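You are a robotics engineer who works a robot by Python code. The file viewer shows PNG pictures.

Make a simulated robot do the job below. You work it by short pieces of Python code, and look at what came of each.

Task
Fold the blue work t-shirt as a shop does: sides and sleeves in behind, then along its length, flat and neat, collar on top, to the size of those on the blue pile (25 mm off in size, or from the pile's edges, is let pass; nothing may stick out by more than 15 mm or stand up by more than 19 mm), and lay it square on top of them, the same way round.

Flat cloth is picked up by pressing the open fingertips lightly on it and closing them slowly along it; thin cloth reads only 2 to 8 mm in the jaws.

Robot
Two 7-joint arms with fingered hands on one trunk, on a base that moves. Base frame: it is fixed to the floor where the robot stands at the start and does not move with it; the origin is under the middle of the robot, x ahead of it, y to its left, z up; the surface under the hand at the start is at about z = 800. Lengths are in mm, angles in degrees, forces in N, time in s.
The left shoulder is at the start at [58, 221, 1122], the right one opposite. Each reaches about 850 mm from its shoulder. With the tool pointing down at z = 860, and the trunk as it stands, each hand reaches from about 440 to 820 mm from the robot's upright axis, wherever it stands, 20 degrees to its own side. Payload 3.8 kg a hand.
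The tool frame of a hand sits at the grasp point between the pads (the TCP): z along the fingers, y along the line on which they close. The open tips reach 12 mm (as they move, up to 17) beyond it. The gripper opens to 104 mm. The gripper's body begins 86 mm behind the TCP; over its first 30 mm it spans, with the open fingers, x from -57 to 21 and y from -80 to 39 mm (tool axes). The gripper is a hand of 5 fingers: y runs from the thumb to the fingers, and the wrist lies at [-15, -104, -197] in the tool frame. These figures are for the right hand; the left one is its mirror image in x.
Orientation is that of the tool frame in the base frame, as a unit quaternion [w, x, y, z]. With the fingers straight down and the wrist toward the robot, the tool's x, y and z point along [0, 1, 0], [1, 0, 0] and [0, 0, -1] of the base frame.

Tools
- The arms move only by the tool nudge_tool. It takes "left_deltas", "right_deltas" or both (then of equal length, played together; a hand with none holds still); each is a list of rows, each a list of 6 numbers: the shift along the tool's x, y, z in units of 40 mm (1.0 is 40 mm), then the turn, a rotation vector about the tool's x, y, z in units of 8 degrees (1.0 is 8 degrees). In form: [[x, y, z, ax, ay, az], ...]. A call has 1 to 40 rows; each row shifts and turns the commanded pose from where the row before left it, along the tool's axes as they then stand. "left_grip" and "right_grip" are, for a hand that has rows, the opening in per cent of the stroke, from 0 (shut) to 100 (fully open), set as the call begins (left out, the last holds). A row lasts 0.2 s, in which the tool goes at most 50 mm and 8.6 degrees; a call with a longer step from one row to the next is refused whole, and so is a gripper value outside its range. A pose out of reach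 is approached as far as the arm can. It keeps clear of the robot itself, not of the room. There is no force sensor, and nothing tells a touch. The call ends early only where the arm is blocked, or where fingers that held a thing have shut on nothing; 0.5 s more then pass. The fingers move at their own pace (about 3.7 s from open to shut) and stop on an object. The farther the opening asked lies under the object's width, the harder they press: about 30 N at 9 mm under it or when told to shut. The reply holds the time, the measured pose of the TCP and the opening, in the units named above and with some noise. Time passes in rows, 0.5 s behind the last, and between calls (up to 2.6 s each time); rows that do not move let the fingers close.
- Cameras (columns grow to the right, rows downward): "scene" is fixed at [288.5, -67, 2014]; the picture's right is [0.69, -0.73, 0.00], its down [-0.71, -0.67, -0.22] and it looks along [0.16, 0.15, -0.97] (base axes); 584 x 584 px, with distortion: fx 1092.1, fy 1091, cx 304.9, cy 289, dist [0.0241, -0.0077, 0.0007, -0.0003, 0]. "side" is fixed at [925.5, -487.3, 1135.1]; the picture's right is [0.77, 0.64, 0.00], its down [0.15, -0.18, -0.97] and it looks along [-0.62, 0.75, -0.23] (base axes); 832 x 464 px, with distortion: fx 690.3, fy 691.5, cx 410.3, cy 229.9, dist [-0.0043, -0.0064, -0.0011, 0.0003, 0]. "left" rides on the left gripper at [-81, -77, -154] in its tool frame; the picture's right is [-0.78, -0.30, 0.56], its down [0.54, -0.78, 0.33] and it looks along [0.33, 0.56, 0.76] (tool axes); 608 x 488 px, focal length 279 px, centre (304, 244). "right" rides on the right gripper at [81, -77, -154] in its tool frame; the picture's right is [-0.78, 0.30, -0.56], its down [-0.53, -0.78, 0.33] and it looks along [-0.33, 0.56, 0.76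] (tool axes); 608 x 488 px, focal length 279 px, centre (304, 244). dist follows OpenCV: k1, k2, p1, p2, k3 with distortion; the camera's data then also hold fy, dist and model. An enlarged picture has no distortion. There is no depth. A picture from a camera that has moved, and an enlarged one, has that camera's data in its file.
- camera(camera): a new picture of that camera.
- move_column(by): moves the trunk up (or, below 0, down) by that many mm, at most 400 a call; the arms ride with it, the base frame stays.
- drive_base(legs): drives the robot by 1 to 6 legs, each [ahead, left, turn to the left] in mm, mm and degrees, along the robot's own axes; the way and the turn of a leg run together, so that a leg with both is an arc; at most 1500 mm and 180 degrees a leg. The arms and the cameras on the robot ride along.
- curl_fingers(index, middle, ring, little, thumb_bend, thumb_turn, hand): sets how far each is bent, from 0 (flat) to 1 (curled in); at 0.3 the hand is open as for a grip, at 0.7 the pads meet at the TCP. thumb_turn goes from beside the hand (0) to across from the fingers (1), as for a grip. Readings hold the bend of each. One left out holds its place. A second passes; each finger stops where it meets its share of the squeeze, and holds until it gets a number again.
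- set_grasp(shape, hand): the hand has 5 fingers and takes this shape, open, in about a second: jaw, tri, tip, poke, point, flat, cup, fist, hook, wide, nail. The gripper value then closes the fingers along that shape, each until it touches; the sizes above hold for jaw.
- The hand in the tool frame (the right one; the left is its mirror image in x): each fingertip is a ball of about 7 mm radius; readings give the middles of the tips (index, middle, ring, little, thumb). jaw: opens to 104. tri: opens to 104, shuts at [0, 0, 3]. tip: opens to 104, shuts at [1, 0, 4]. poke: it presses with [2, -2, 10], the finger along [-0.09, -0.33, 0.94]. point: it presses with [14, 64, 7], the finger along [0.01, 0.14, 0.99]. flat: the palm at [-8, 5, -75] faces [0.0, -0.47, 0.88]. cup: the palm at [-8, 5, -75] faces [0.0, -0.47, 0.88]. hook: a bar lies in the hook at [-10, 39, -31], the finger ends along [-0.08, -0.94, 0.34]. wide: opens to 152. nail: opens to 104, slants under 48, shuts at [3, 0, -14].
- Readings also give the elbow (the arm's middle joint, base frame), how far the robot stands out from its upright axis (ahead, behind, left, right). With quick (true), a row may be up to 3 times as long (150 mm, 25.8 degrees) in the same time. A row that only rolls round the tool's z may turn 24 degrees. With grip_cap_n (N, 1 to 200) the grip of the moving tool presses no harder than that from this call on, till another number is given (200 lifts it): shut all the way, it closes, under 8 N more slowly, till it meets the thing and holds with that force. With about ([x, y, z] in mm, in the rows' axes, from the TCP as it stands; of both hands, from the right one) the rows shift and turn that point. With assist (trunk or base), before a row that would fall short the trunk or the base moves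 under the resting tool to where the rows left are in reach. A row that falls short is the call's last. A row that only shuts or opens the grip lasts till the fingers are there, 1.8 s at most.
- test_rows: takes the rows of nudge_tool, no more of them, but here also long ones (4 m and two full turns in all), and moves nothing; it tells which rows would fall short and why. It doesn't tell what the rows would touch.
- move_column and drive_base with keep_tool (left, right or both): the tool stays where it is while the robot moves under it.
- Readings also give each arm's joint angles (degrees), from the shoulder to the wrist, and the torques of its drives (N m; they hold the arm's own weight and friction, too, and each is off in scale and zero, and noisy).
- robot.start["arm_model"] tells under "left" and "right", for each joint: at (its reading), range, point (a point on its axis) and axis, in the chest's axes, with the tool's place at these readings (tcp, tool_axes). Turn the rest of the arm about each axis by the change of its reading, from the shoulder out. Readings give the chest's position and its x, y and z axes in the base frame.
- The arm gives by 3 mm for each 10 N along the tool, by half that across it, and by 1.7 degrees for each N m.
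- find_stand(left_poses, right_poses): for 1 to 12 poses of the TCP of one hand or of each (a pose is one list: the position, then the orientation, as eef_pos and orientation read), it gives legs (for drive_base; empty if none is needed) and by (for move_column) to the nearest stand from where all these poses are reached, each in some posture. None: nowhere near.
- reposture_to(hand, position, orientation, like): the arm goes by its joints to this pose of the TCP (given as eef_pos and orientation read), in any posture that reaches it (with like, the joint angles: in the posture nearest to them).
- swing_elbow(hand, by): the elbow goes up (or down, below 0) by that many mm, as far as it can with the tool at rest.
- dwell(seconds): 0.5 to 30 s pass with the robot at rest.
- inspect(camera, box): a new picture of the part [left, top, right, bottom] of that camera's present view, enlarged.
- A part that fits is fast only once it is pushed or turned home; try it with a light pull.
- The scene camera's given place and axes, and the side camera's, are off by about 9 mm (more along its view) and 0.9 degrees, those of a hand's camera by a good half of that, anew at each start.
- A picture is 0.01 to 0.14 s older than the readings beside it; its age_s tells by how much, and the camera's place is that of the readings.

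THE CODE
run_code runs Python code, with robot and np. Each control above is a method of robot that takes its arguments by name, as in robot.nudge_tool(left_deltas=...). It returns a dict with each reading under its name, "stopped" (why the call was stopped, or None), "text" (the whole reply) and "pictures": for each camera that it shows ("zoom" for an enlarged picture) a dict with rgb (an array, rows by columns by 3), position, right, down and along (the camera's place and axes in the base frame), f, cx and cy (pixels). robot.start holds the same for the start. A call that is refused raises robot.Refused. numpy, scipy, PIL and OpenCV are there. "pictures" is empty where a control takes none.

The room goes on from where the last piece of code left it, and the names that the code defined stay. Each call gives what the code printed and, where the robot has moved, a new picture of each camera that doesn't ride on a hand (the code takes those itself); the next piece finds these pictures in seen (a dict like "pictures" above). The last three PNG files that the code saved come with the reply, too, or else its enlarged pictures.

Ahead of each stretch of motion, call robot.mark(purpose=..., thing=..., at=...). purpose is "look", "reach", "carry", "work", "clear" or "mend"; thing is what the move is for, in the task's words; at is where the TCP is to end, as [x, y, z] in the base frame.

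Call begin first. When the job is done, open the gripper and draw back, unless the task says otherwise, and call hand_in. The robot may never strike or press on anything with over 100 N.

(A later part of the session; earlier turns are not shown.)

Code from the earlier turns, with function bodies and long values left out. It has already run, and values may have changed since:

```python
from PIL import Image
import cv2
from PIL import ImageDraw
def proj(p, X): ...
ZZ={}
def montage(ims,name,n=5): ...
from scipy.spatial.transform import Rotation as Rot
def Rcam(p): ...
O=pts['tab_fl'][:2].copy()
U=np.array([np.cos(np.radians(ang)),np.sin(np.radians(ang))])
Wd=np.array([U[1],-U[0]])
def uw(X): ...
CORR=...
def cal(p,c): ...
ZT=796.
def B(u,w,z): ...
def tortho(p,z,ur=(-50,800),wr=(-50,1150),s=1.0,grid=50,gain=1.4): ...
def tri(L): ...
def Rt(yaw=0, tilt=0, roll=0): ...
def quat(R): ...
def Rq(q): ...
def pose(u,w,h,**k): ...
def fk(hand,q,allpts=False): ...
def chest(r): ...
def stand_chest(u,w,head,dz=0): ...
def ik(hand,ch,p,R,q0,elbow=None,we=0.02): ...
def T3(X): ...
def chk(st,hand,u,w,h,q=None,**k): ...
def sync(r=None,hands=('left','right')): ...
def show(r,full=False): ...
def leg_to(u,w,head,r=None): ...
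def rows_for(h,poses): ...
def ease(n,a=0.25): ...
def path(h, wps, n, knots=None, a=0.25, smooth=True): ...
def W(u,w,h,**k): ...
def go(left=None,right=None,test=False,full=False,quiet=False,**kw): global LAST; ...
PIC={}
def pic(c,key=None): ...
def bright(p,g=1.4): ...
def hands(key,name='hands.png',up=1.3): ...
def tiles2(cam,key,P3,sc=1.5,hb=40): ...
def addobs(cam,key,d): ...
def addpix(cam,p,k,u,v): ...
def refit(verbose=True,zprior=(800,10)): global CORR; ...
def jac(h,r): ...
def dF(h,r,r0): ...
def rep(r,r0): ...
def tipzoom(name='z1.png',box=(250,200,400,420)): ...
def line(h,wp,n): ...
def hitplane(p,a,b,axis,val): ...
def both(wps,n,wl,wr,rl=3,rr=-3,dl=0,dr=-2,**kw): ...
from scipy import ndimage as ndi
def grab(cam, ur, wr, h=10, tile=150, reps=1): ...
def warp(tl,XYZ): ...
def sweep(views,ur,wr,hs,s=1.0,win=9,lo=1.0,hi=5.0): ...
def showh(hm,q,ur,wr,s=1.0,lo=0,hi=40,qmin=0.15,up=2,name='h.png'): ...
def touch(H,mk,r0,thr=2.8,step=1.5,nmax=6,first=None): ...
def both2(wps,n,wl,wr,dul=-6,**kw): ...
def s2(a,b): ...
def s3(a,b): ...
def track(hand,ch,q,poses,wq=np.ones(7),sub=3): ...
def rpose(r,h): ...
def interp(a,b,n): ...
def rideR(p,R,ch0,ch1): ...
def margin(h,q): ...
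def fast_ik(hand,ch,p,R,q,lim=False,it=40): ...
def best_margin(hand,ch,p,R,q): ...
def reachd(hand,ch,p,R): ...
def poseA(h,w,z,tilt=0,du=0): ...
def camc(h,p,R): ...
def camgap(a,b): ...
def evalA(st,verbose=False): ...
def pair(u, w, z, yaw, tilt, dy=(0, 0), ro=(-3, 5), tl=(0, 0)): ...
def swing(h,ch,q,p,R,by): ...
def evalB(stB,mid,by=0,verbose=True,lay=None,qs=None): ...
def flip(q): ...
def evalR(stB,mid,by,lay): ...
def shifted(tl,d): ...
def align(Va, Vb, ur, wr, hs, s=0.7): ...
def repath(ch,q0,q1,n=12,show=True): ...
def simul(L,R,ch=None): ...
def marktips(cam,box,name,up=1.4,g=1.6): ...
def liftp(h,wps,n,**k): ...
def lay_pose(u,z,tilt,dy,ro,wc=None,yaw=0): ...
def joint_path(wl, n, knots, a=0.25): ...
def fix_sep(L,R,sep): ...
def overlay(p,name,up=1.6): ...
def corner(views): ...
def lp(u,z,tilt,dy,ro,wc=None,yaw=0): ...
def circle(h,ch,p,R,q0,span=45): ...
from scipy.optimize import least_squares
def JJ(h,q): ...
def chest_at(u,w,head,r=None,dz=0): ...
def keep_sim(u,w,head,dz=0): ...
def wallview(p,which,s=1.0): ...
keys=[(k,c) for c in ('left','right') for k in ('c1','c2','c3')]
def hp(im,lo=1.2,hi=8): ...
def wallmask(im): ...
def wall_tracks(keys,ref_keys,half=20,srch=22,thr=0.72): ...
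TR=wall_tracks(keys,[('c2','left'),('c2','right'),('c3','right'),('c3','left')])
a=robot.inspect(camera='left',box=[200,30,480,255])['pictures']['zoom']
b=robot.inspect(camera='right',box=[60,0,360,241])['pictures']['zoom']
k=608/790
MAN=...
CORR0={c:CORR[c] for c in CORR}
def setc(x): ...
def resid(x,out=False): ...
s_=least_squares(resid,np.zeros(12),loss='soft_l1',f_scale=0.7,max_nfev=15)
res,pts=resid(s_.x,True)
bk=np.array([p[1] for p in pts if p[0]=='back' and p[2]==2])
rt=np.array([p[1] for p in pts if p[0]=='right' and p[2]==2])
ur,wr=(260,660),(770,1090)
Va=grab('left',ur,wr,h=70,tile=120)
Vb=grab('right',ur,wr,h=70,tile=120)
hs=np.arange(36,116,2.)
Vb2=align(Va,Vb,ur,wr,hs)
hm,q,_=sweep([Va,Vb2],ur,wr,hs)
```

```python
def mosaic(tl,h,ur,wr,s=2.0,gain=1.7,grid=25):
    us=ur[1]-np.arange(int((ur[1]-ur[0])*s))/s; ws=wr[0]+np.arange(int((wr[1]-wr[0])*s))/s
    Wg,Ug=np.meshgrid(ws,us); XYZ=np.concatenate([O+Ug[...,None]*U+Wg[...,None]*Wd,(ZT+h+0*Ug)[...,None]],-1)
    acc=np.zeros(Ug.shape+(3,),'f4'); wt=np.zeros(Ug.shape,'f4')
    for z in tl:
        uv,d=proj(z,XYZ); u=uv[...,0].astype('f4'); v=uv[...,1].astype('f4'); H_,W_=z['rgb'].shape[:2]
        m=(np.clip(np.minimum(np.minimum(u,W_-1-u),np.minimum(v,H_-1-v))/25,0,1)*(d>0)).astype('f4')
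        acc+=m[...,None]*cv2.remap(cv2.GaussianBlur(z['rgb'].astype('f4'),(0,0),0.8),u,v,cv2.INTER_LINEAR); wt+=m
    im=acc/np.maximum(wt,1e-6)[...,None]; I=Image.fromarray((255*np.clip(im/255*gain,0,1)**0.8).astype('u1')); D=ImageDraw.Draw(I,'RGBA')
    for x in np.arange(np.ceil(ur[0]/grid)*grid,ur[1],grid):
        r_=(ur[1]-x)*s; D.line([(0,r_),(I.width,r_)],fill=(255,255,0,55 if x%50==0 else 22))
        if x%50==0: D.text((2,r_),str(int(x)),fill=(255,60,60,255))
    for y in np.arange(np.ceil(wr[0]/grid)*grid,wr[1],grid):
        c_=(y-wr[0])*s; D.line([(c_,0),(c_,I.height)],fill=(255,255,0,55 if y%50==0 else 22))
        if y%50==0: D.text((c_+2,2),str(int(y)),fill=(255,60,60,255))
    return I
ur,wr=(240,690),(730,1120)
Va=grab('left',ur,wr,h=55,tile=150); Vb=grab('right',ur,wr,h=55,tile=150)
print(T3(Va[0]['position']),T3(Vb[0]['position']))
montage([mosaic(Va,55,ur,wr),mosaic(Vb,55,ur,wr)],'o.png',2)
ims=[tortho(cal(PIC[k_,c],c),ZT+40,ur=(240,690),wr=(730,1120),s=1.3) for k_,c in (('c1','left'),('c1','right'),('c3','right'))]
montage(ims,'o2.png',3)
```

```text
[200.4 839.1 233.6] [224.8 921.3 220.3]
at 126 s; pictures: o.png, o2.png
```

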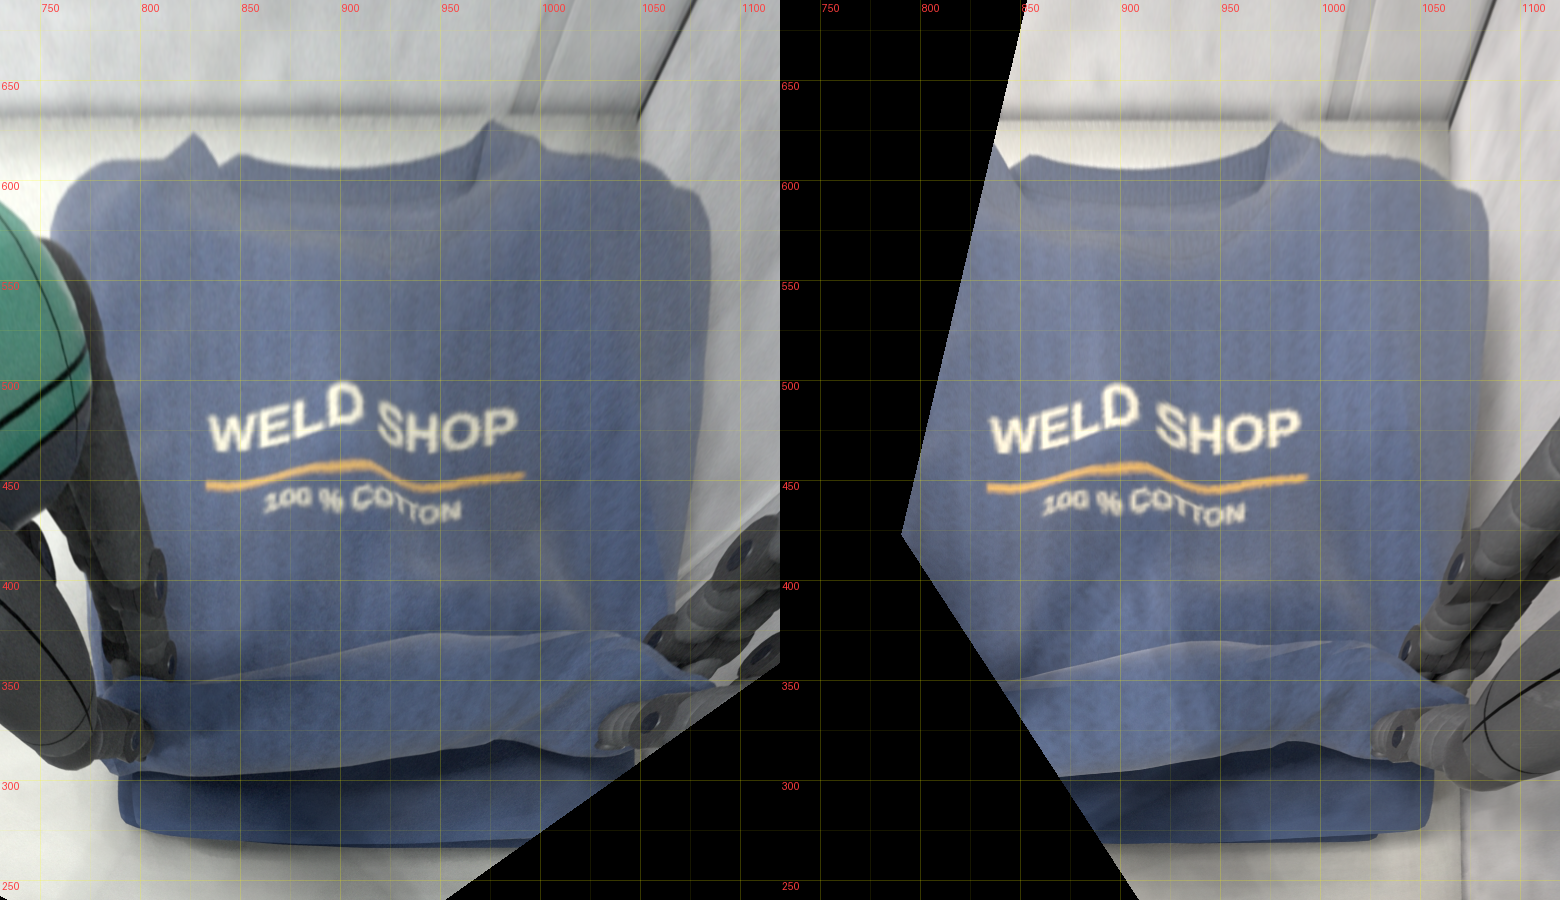

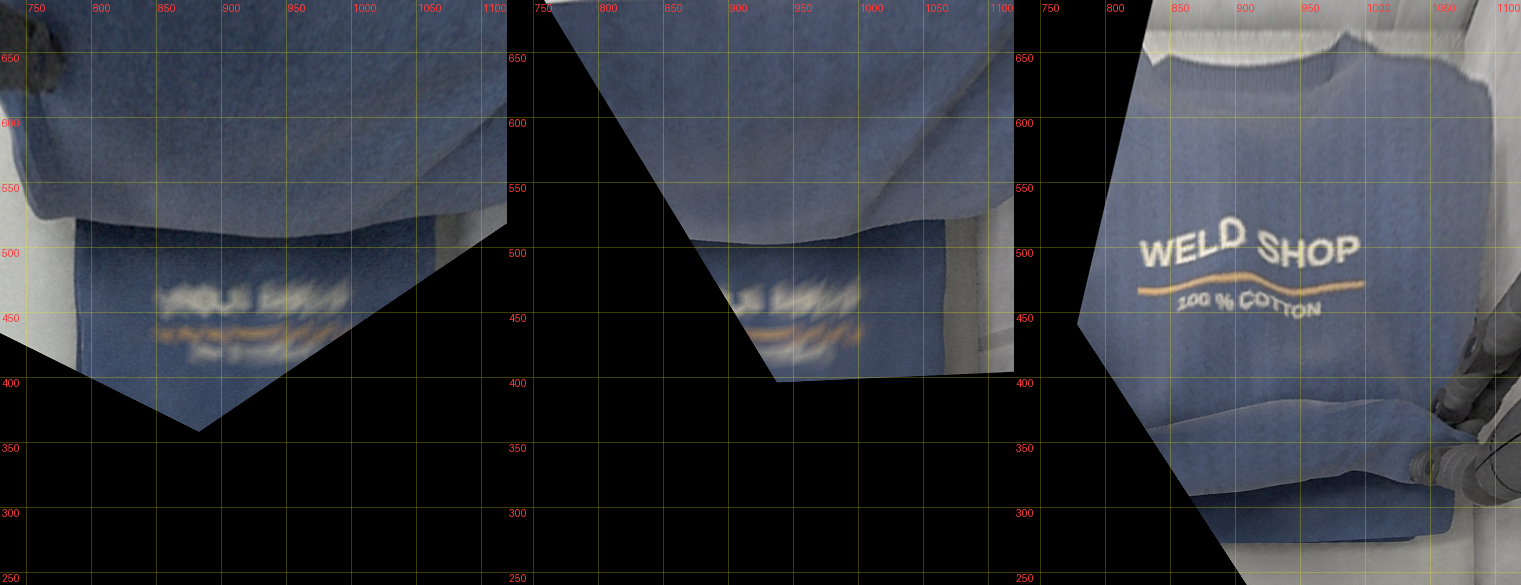

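```python
def cal0(p,c):
    q=dict(p); R=Rcam(p); t,dR=CORR0[c]; q['position']=p['position']+R@t; R2=R@dR
    q['right'],q['down'],q['along']=R2.T; return q
st=robot.start['pictures']; print(st.keys())
ims=[tortho(cal0(st['scene'],'scene'),ZT+5,ur=(150,650),wr=(380,780),s=1.3),tortho(cal0(PIC['t','scene'],'scene'),ZT+10,ur=(150,650),wr=(380,780),s=1.3),tortho(cal0(PIC['t','side'],'side'),ZT+10,ur=(150,650),wr=(380,780),s=1.3)]
montage(ims,'o.png',3)
ims=[]
for k_ in 'abcdefhijkmpqstuvxyz':
    if (k_,'right') in PIC:
        I=bright(PIC[k_,'right']).resize((304,244)); ImageDraw.Draw(I).text((3,3),k_+' '+str(T3(PIC[k_,'right']['position']).round()),fill=(255,0,0)); ims.append(I)
montage(ims,'o2.png',5)
```

```text
dict_keys(['scene', 'right', 'left', 'side'])
at 126 s; pictures: o.png, o2.png
```

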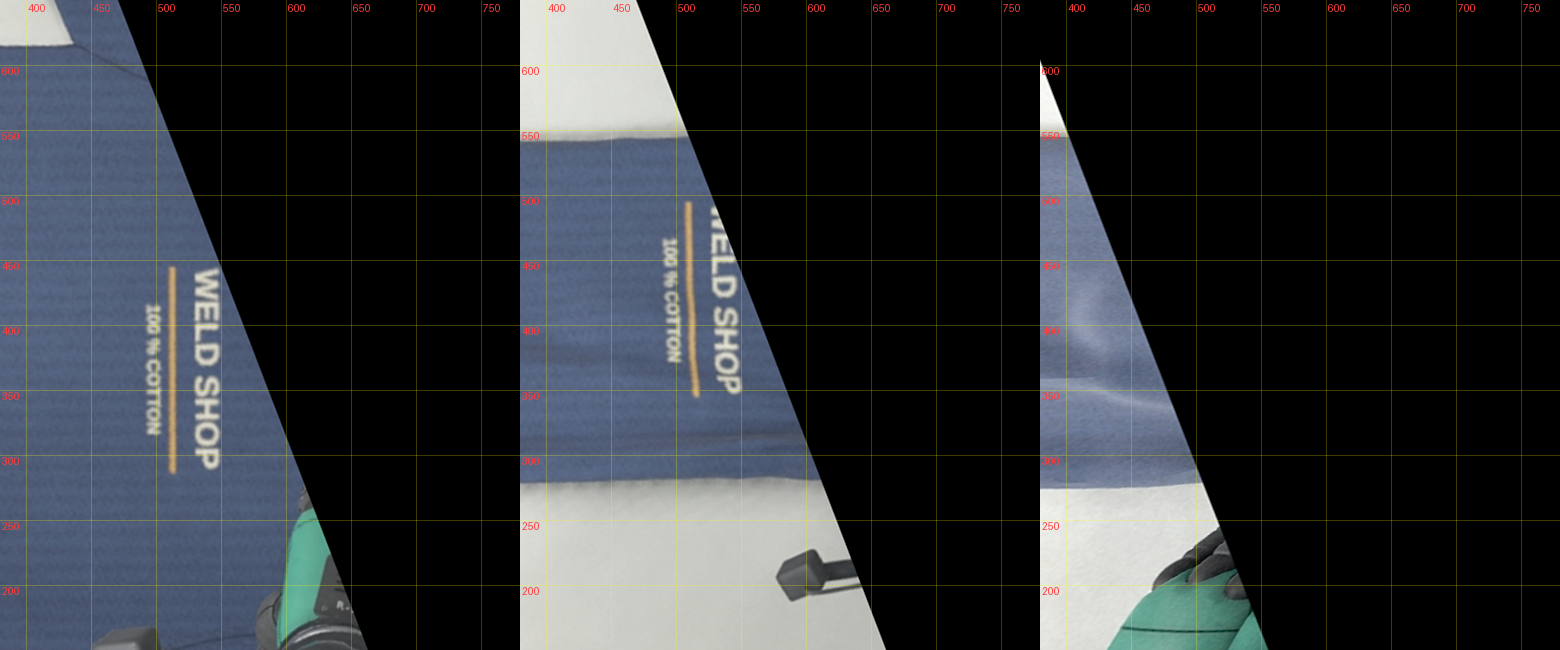

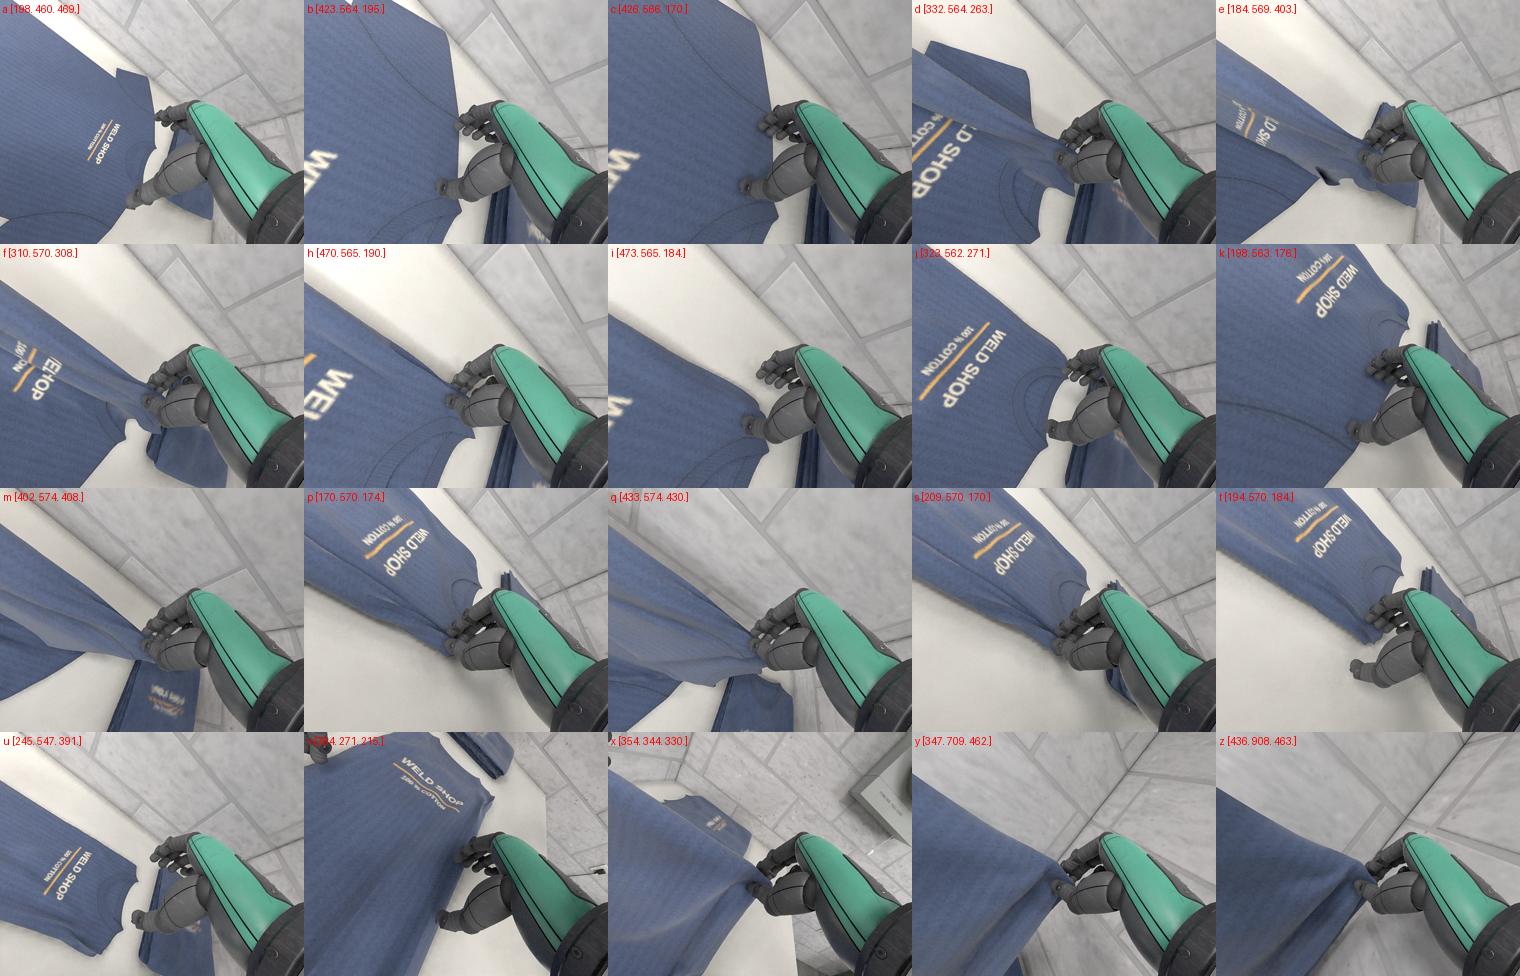

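```python
ims=[bright(PIC[k_,'side'],1.3).resize((790,440)) for k_ in ('x','y','z')]+[bright(PIC['t','side'],1.3).resize((790,440))]
montage(ims,'o.png',2)
ims=[bright(PIC[k_],1.5) for k_ in (('x','left'),('y','left'),('z','left'),('x','right'),('y','right'),('z','right'))]
montage([I.resize((520,417)) for I in ims],'o2.png',3)
ims=[bright(PIC[k_],1.5) for k_ in (('u','right'),('v','right'))]
montage([I.resize((790,634),Image.LANCZOS) for I in ims],'o3.png',2)
```

```text
at 126 s; pictures: o.png, o2.png, o3.png
```

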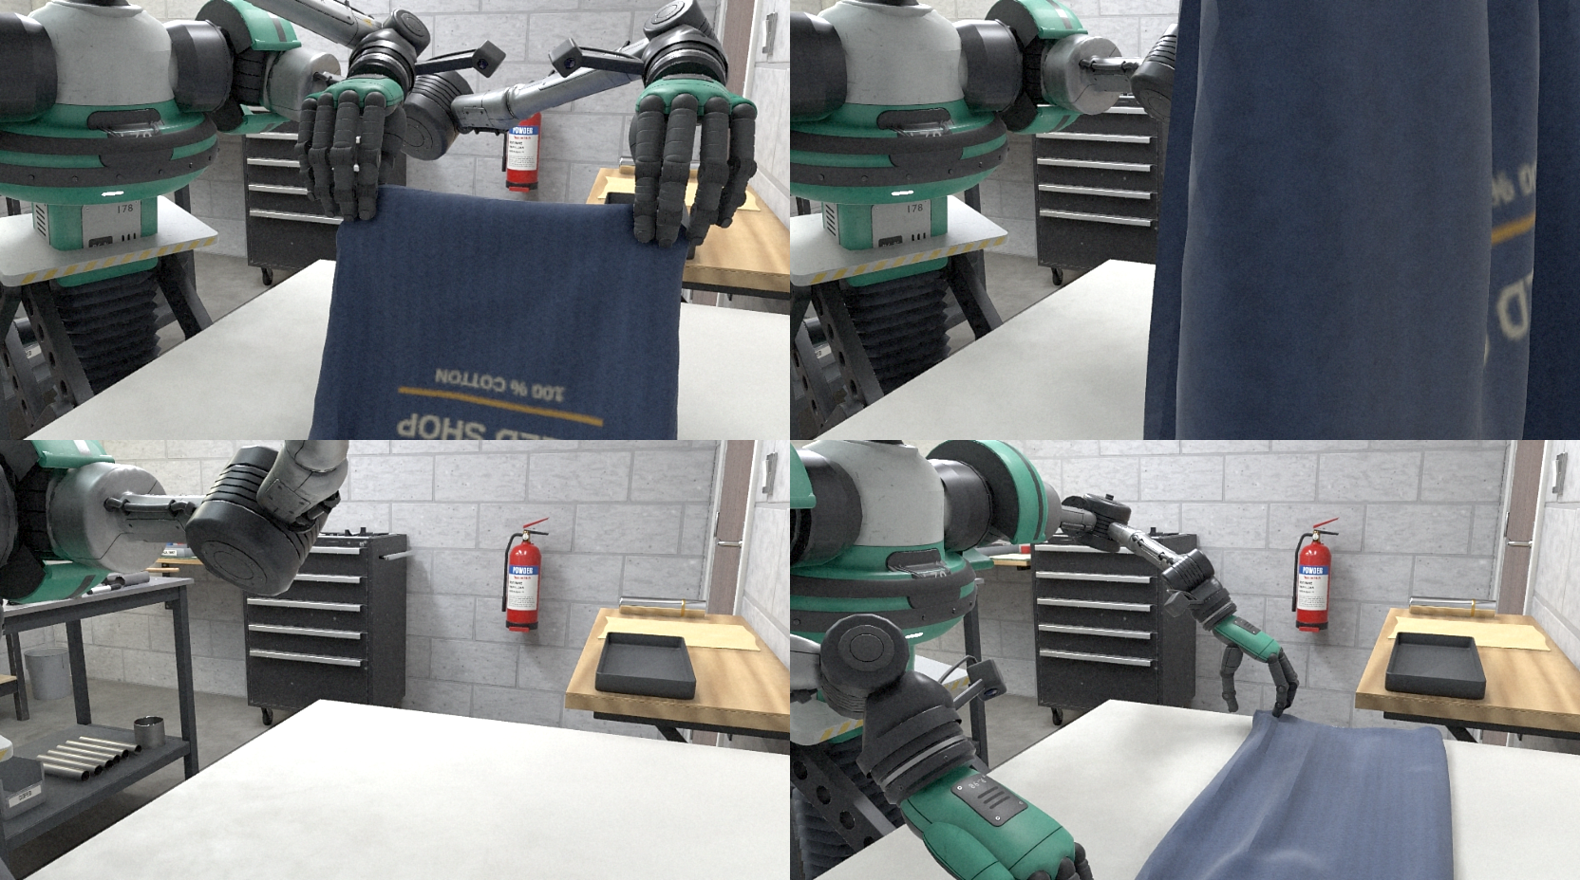

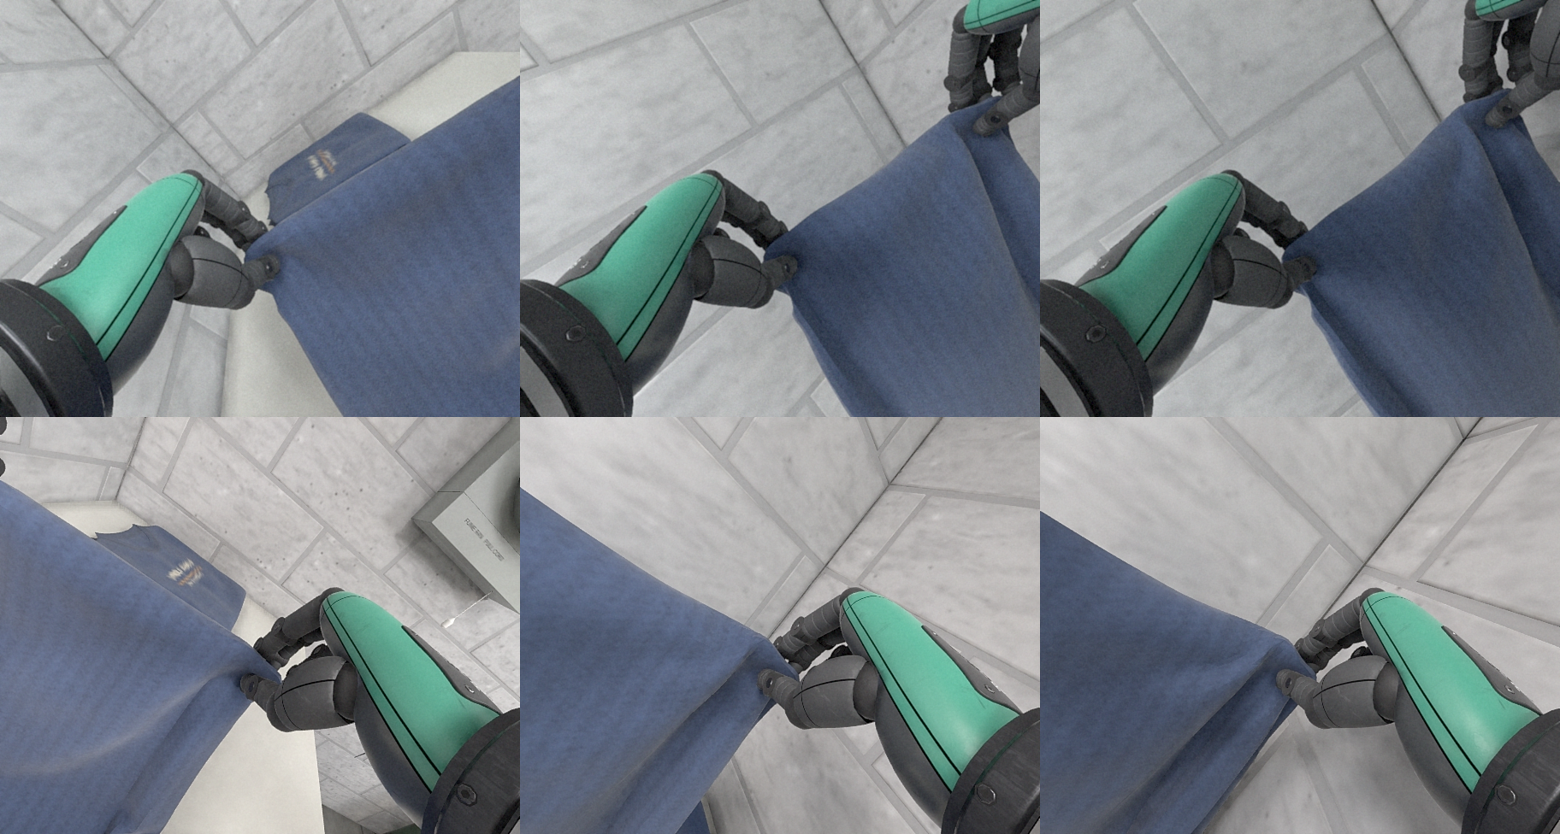

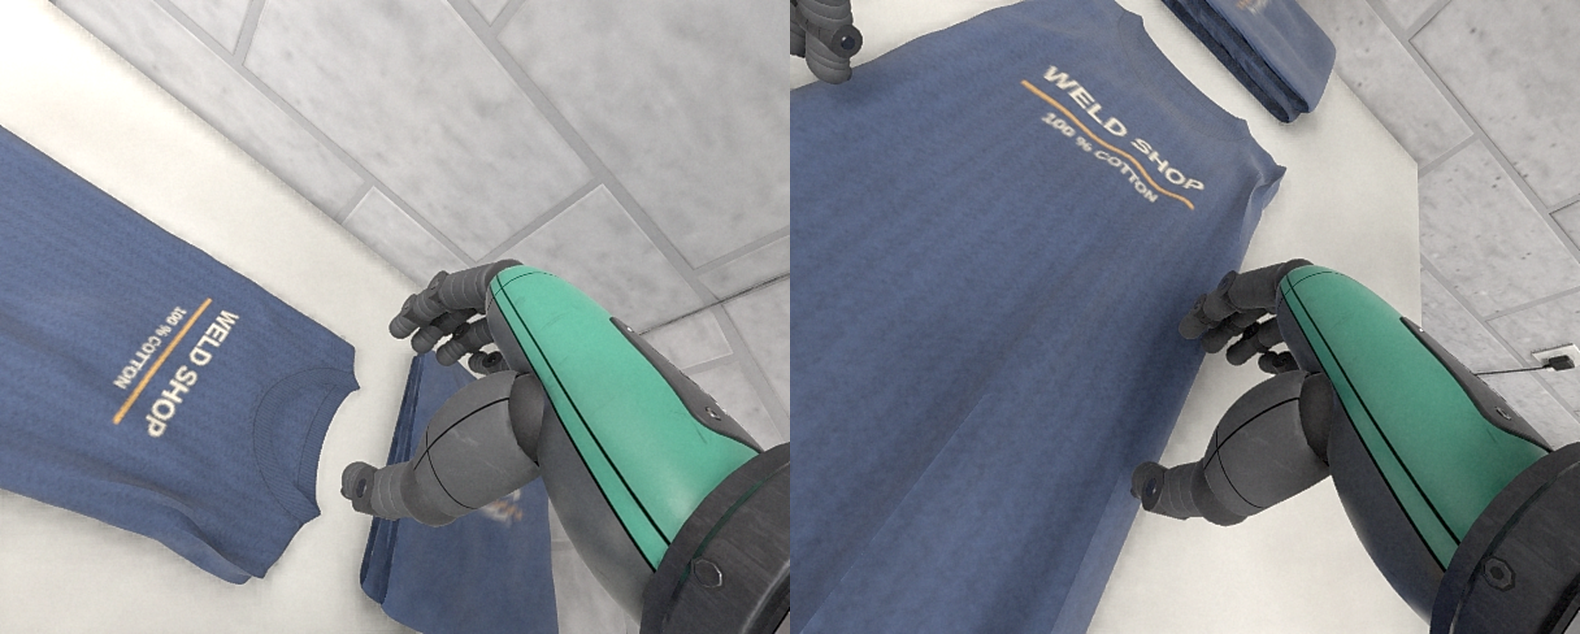

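```python
ims=[]
for k_ in 'defhmnoq':
    I=bright(PIC[k_,'side'],1.5).resize((790,440)); ImageDraw.Draw(I).text((3,3),k_,fill=(255,0,0)); ims.append(I)
montage(ims[:4],'o.png',2); montage(ims[4:],'o2.png',2)
ims=[]
for k_ in 'defhijmqstuv':
    I=bright(PIC[k_,'left'],1.6).resize((395,317)); ImageDraw.Draw(I).text((3,3),k_,fill=(255,0,0)); ims.append(I)
montage(ims,'o3.png',4)
print(list(ZZ.keys()))
```

```text
['z1', 'z2', 'z3', 'b1', 'b2', 'b3']
at 126 s; pictures: o.png, o2.png, o3.png
```

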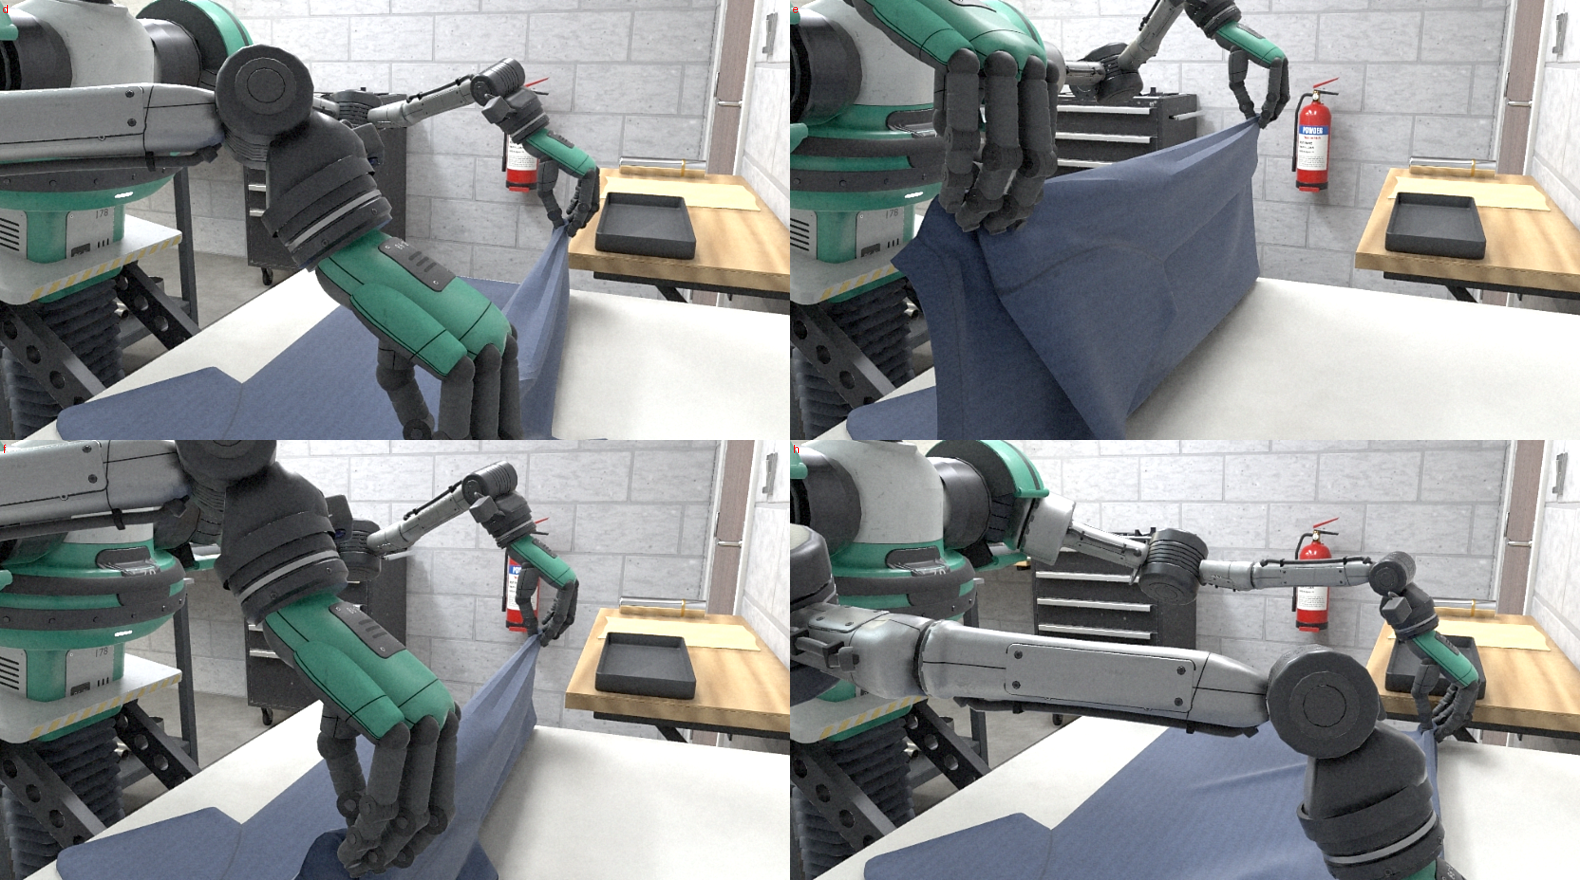

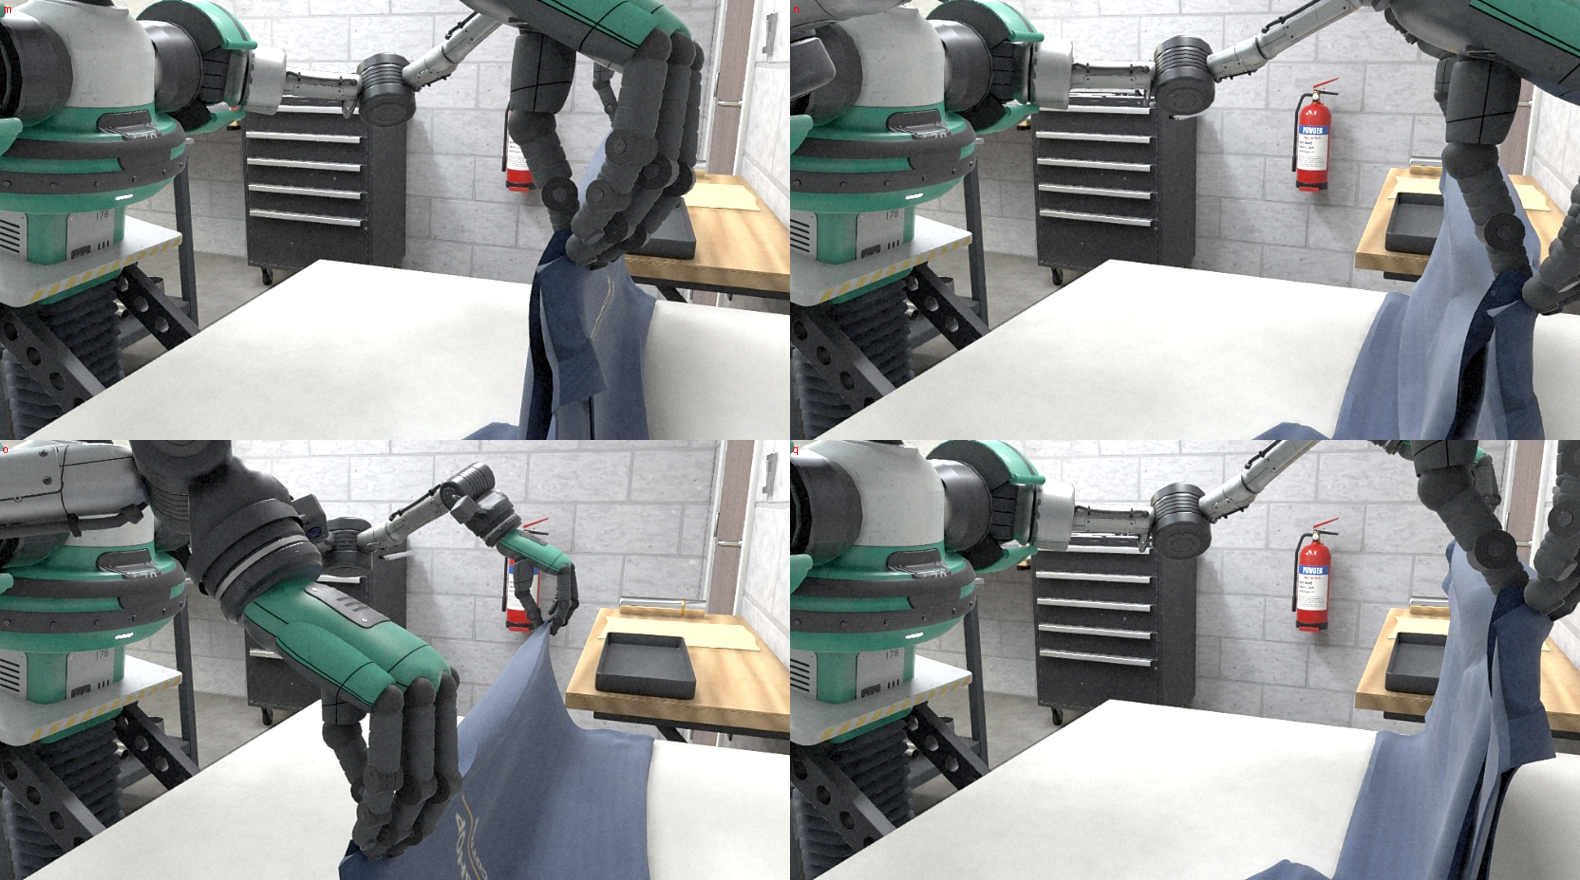

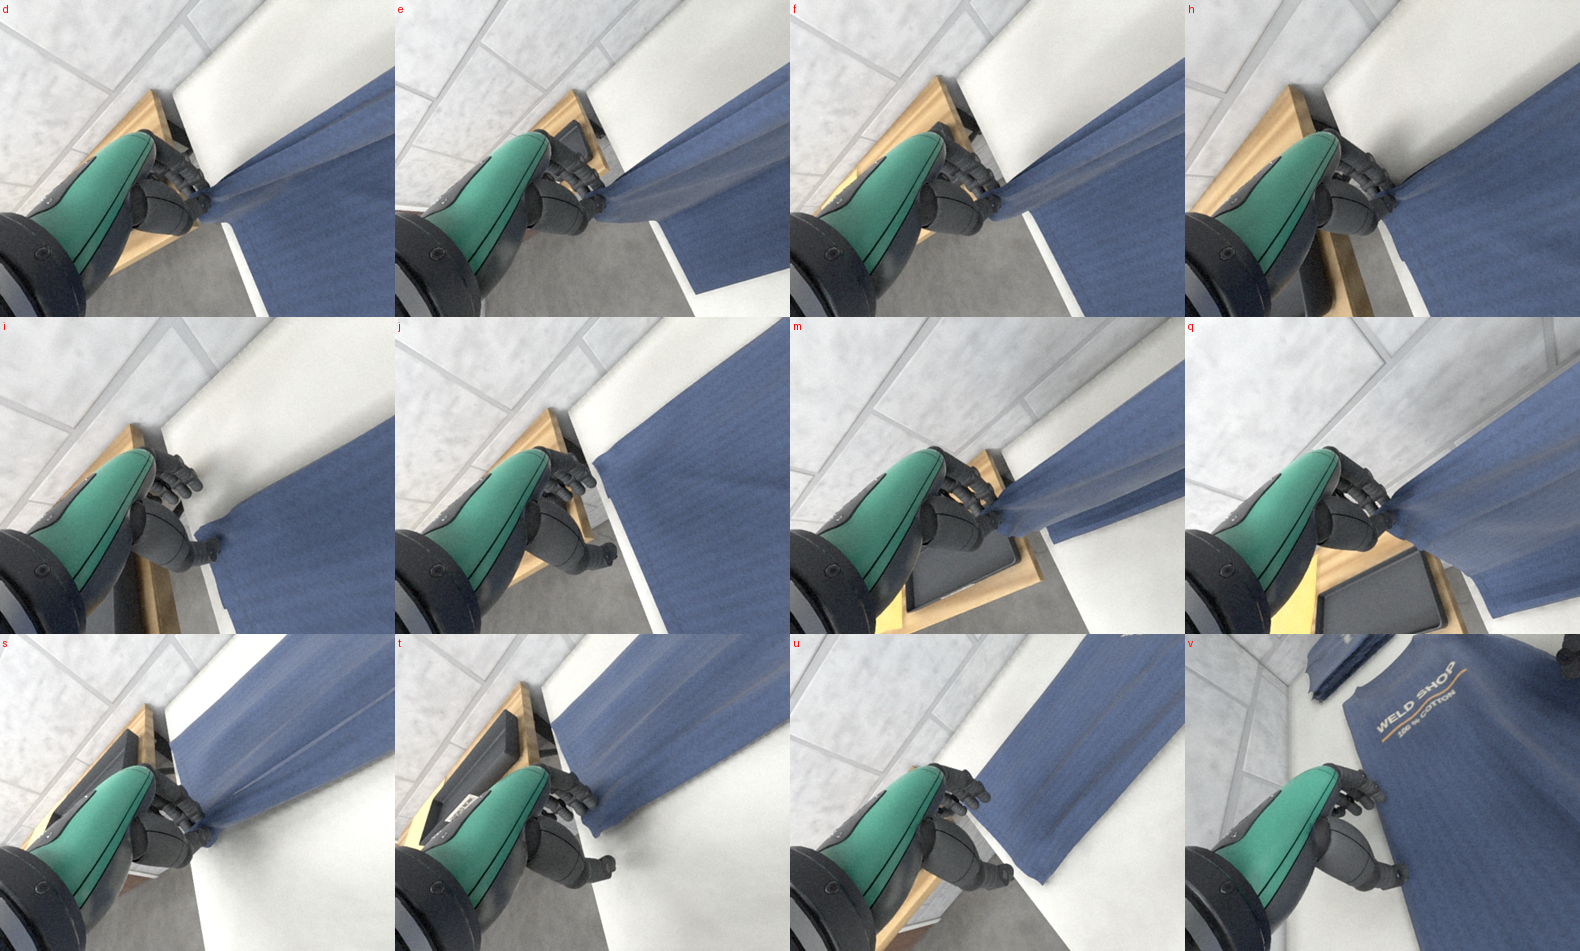

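```python
def zb(cam,box,g=2.0,n=3):
    zs=[robot.inspect(camera=cam,box=box)['pictures']['zoom'] for _ in range(n)]
    z=dict(zs[0]); z['rgb']=np.mean([q['rgb'].astype('f4') for q in zs],0).astype('u1')
    return z,bright(z,g).resize((790,634),Image.LANCZOS)
z1,I1=zb('right',[260,100,380,196]); z2,I2=zb('right',[270,170,420,290]); z3,I3=zb('left',[190,130,310,226]); z4,I4=zb('left',[330,20,490,148])
montage([I1,I2,I3,I4],'z.png',2)
I5=bright(PIC['c1','left'],1.9).crop((270,270,450,414)).resize((790,634),Image.LANCZOS); I6=bright(PIC['c1','right'],1.7).crop((160,270,340,414)).resize((790,634),Image.LANCZOS)
montage([I5,I6],'z2.png',2)
```

```text
at 126 s; pictures: z.png, z2.png
```

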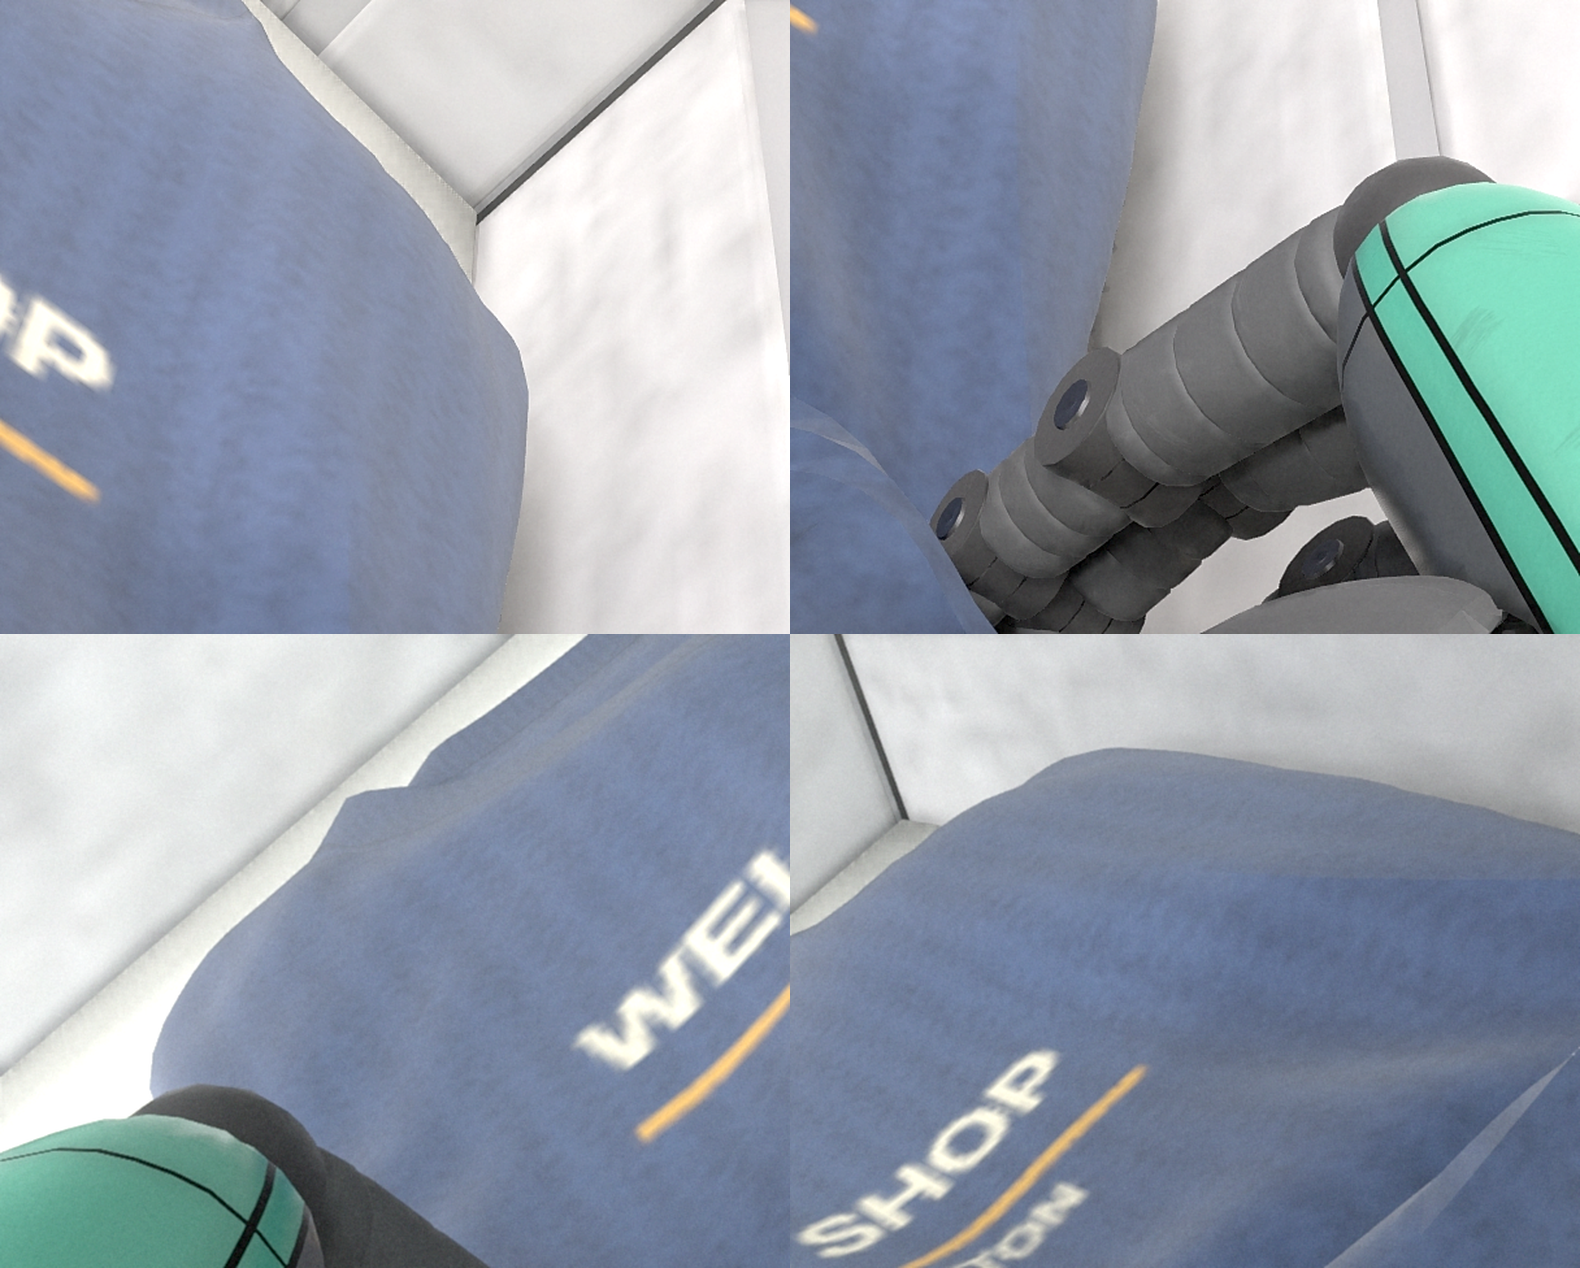

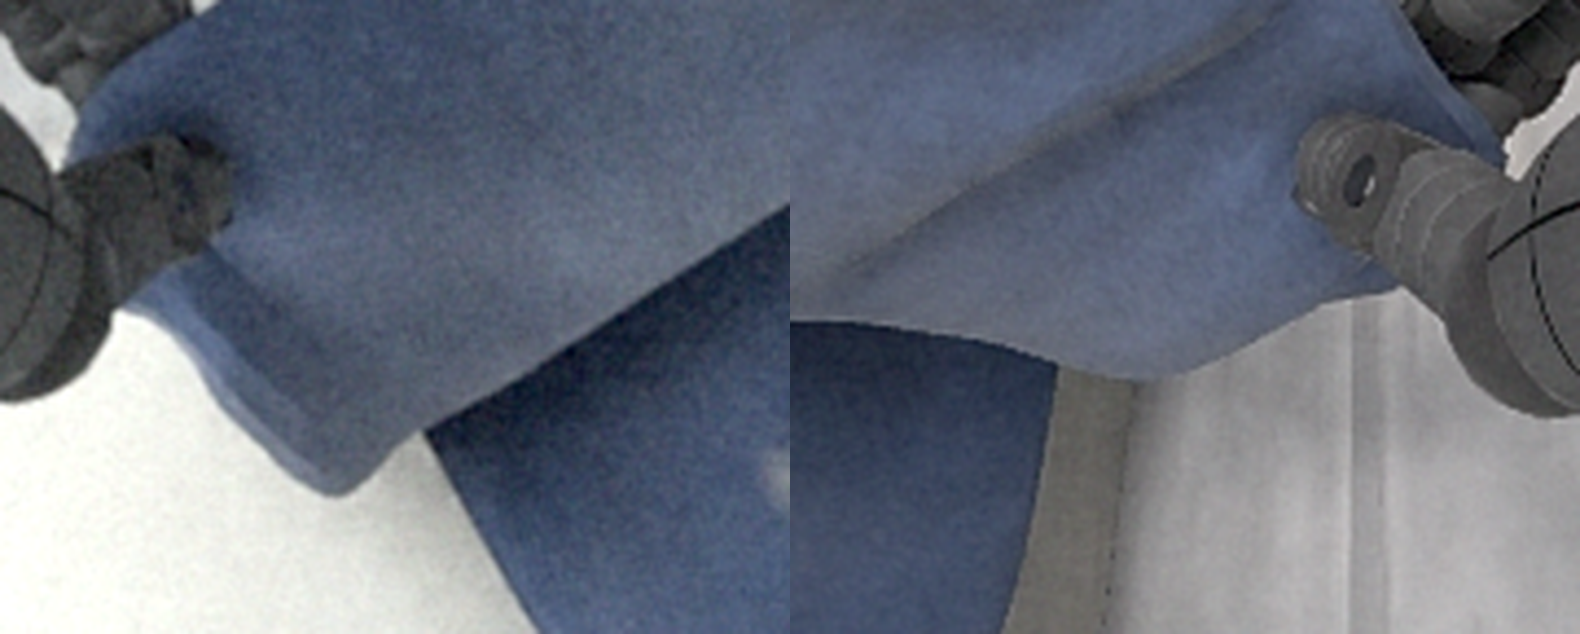

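```python
WC=920
A=lp(298,72,9,(-13,-7),(-8,-4)); Bp=lp(267,70,0,(-13,-7),(-8,-4))
L1,R1=joint_path([A],3,[0,1]); go(L1,R1,quiet=True)
robot.mark(purpose='clear', thing='blue work t-shirt', at=[float(v) for v in Bp['right'][0]])
L,R=line('left',Bp['left'],8),line('right',Bp['right'],8); simul(L,R)
r=go(L,R,left_grip=50,right_grip=50,full=True)
hands('c4')
```

```text
left max err 0.1 min margin 24 end q [ 69.  16. -72. 107.  29. -91.  78.] elbow [167. 424. 188.] max elbow w 424
right max err 0.1 min margin 21 end q [ 22.  25.   5. 119.  23. -94.   3.] elbow [-104. 1005.   75.] max elbow w 1005
t 128.6 stopped None base [-186.2  641.4] -10.1 chest z 1128.6
left [267.1 807.9  69.9] w=52.6 elbow [166. 423. 186.] err [ 0.1 -1.6 -0.1] rot [-0.4  0.2  0. ]
   q [68.9, 15.9, -72.3, 107.9, 28.0, -90.9, 77.7] tq [13.4, -2.38, 6.57, 3.35, -0.51, 0.3, -0.11] 
   tips [[-5.8, 33.0, 4.2], [10.9, 34.0, 4.5], [27.1, 33.4, -0.4], [41.9, 34.8, -12.2], [-0.1, -34.2, 2.7]] bend [0.5, 0.49, 0.5, 0.5, 0.5, 1.0]
right [ 266.7 1028.8   71.2] w=51.9 elbow [-104. 1006.   75.] err [-0.3 -1.7  1.2] rot [-0.2 -0.3  0.1]
   q [22.4, 24.9, 4.5, 119.1, 23.0, -93.9, 3.2] tq [9.94, 4.58, 3.27, 5.47, -0.18, 0.54, 0.0] 
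   tips [[6.3, 32.8, 3.6], [-10.9, 32.7, 3.8], [-27.5, 34.4, 0.2], [-42.9, 36.6, -11.9], [-0.1, -33.8, 3.1]] bend [0.5, 0.5, 0.5, 0.5, 0.5, 1.0]
at 129 s; pictures: scene, side, hands.png
```

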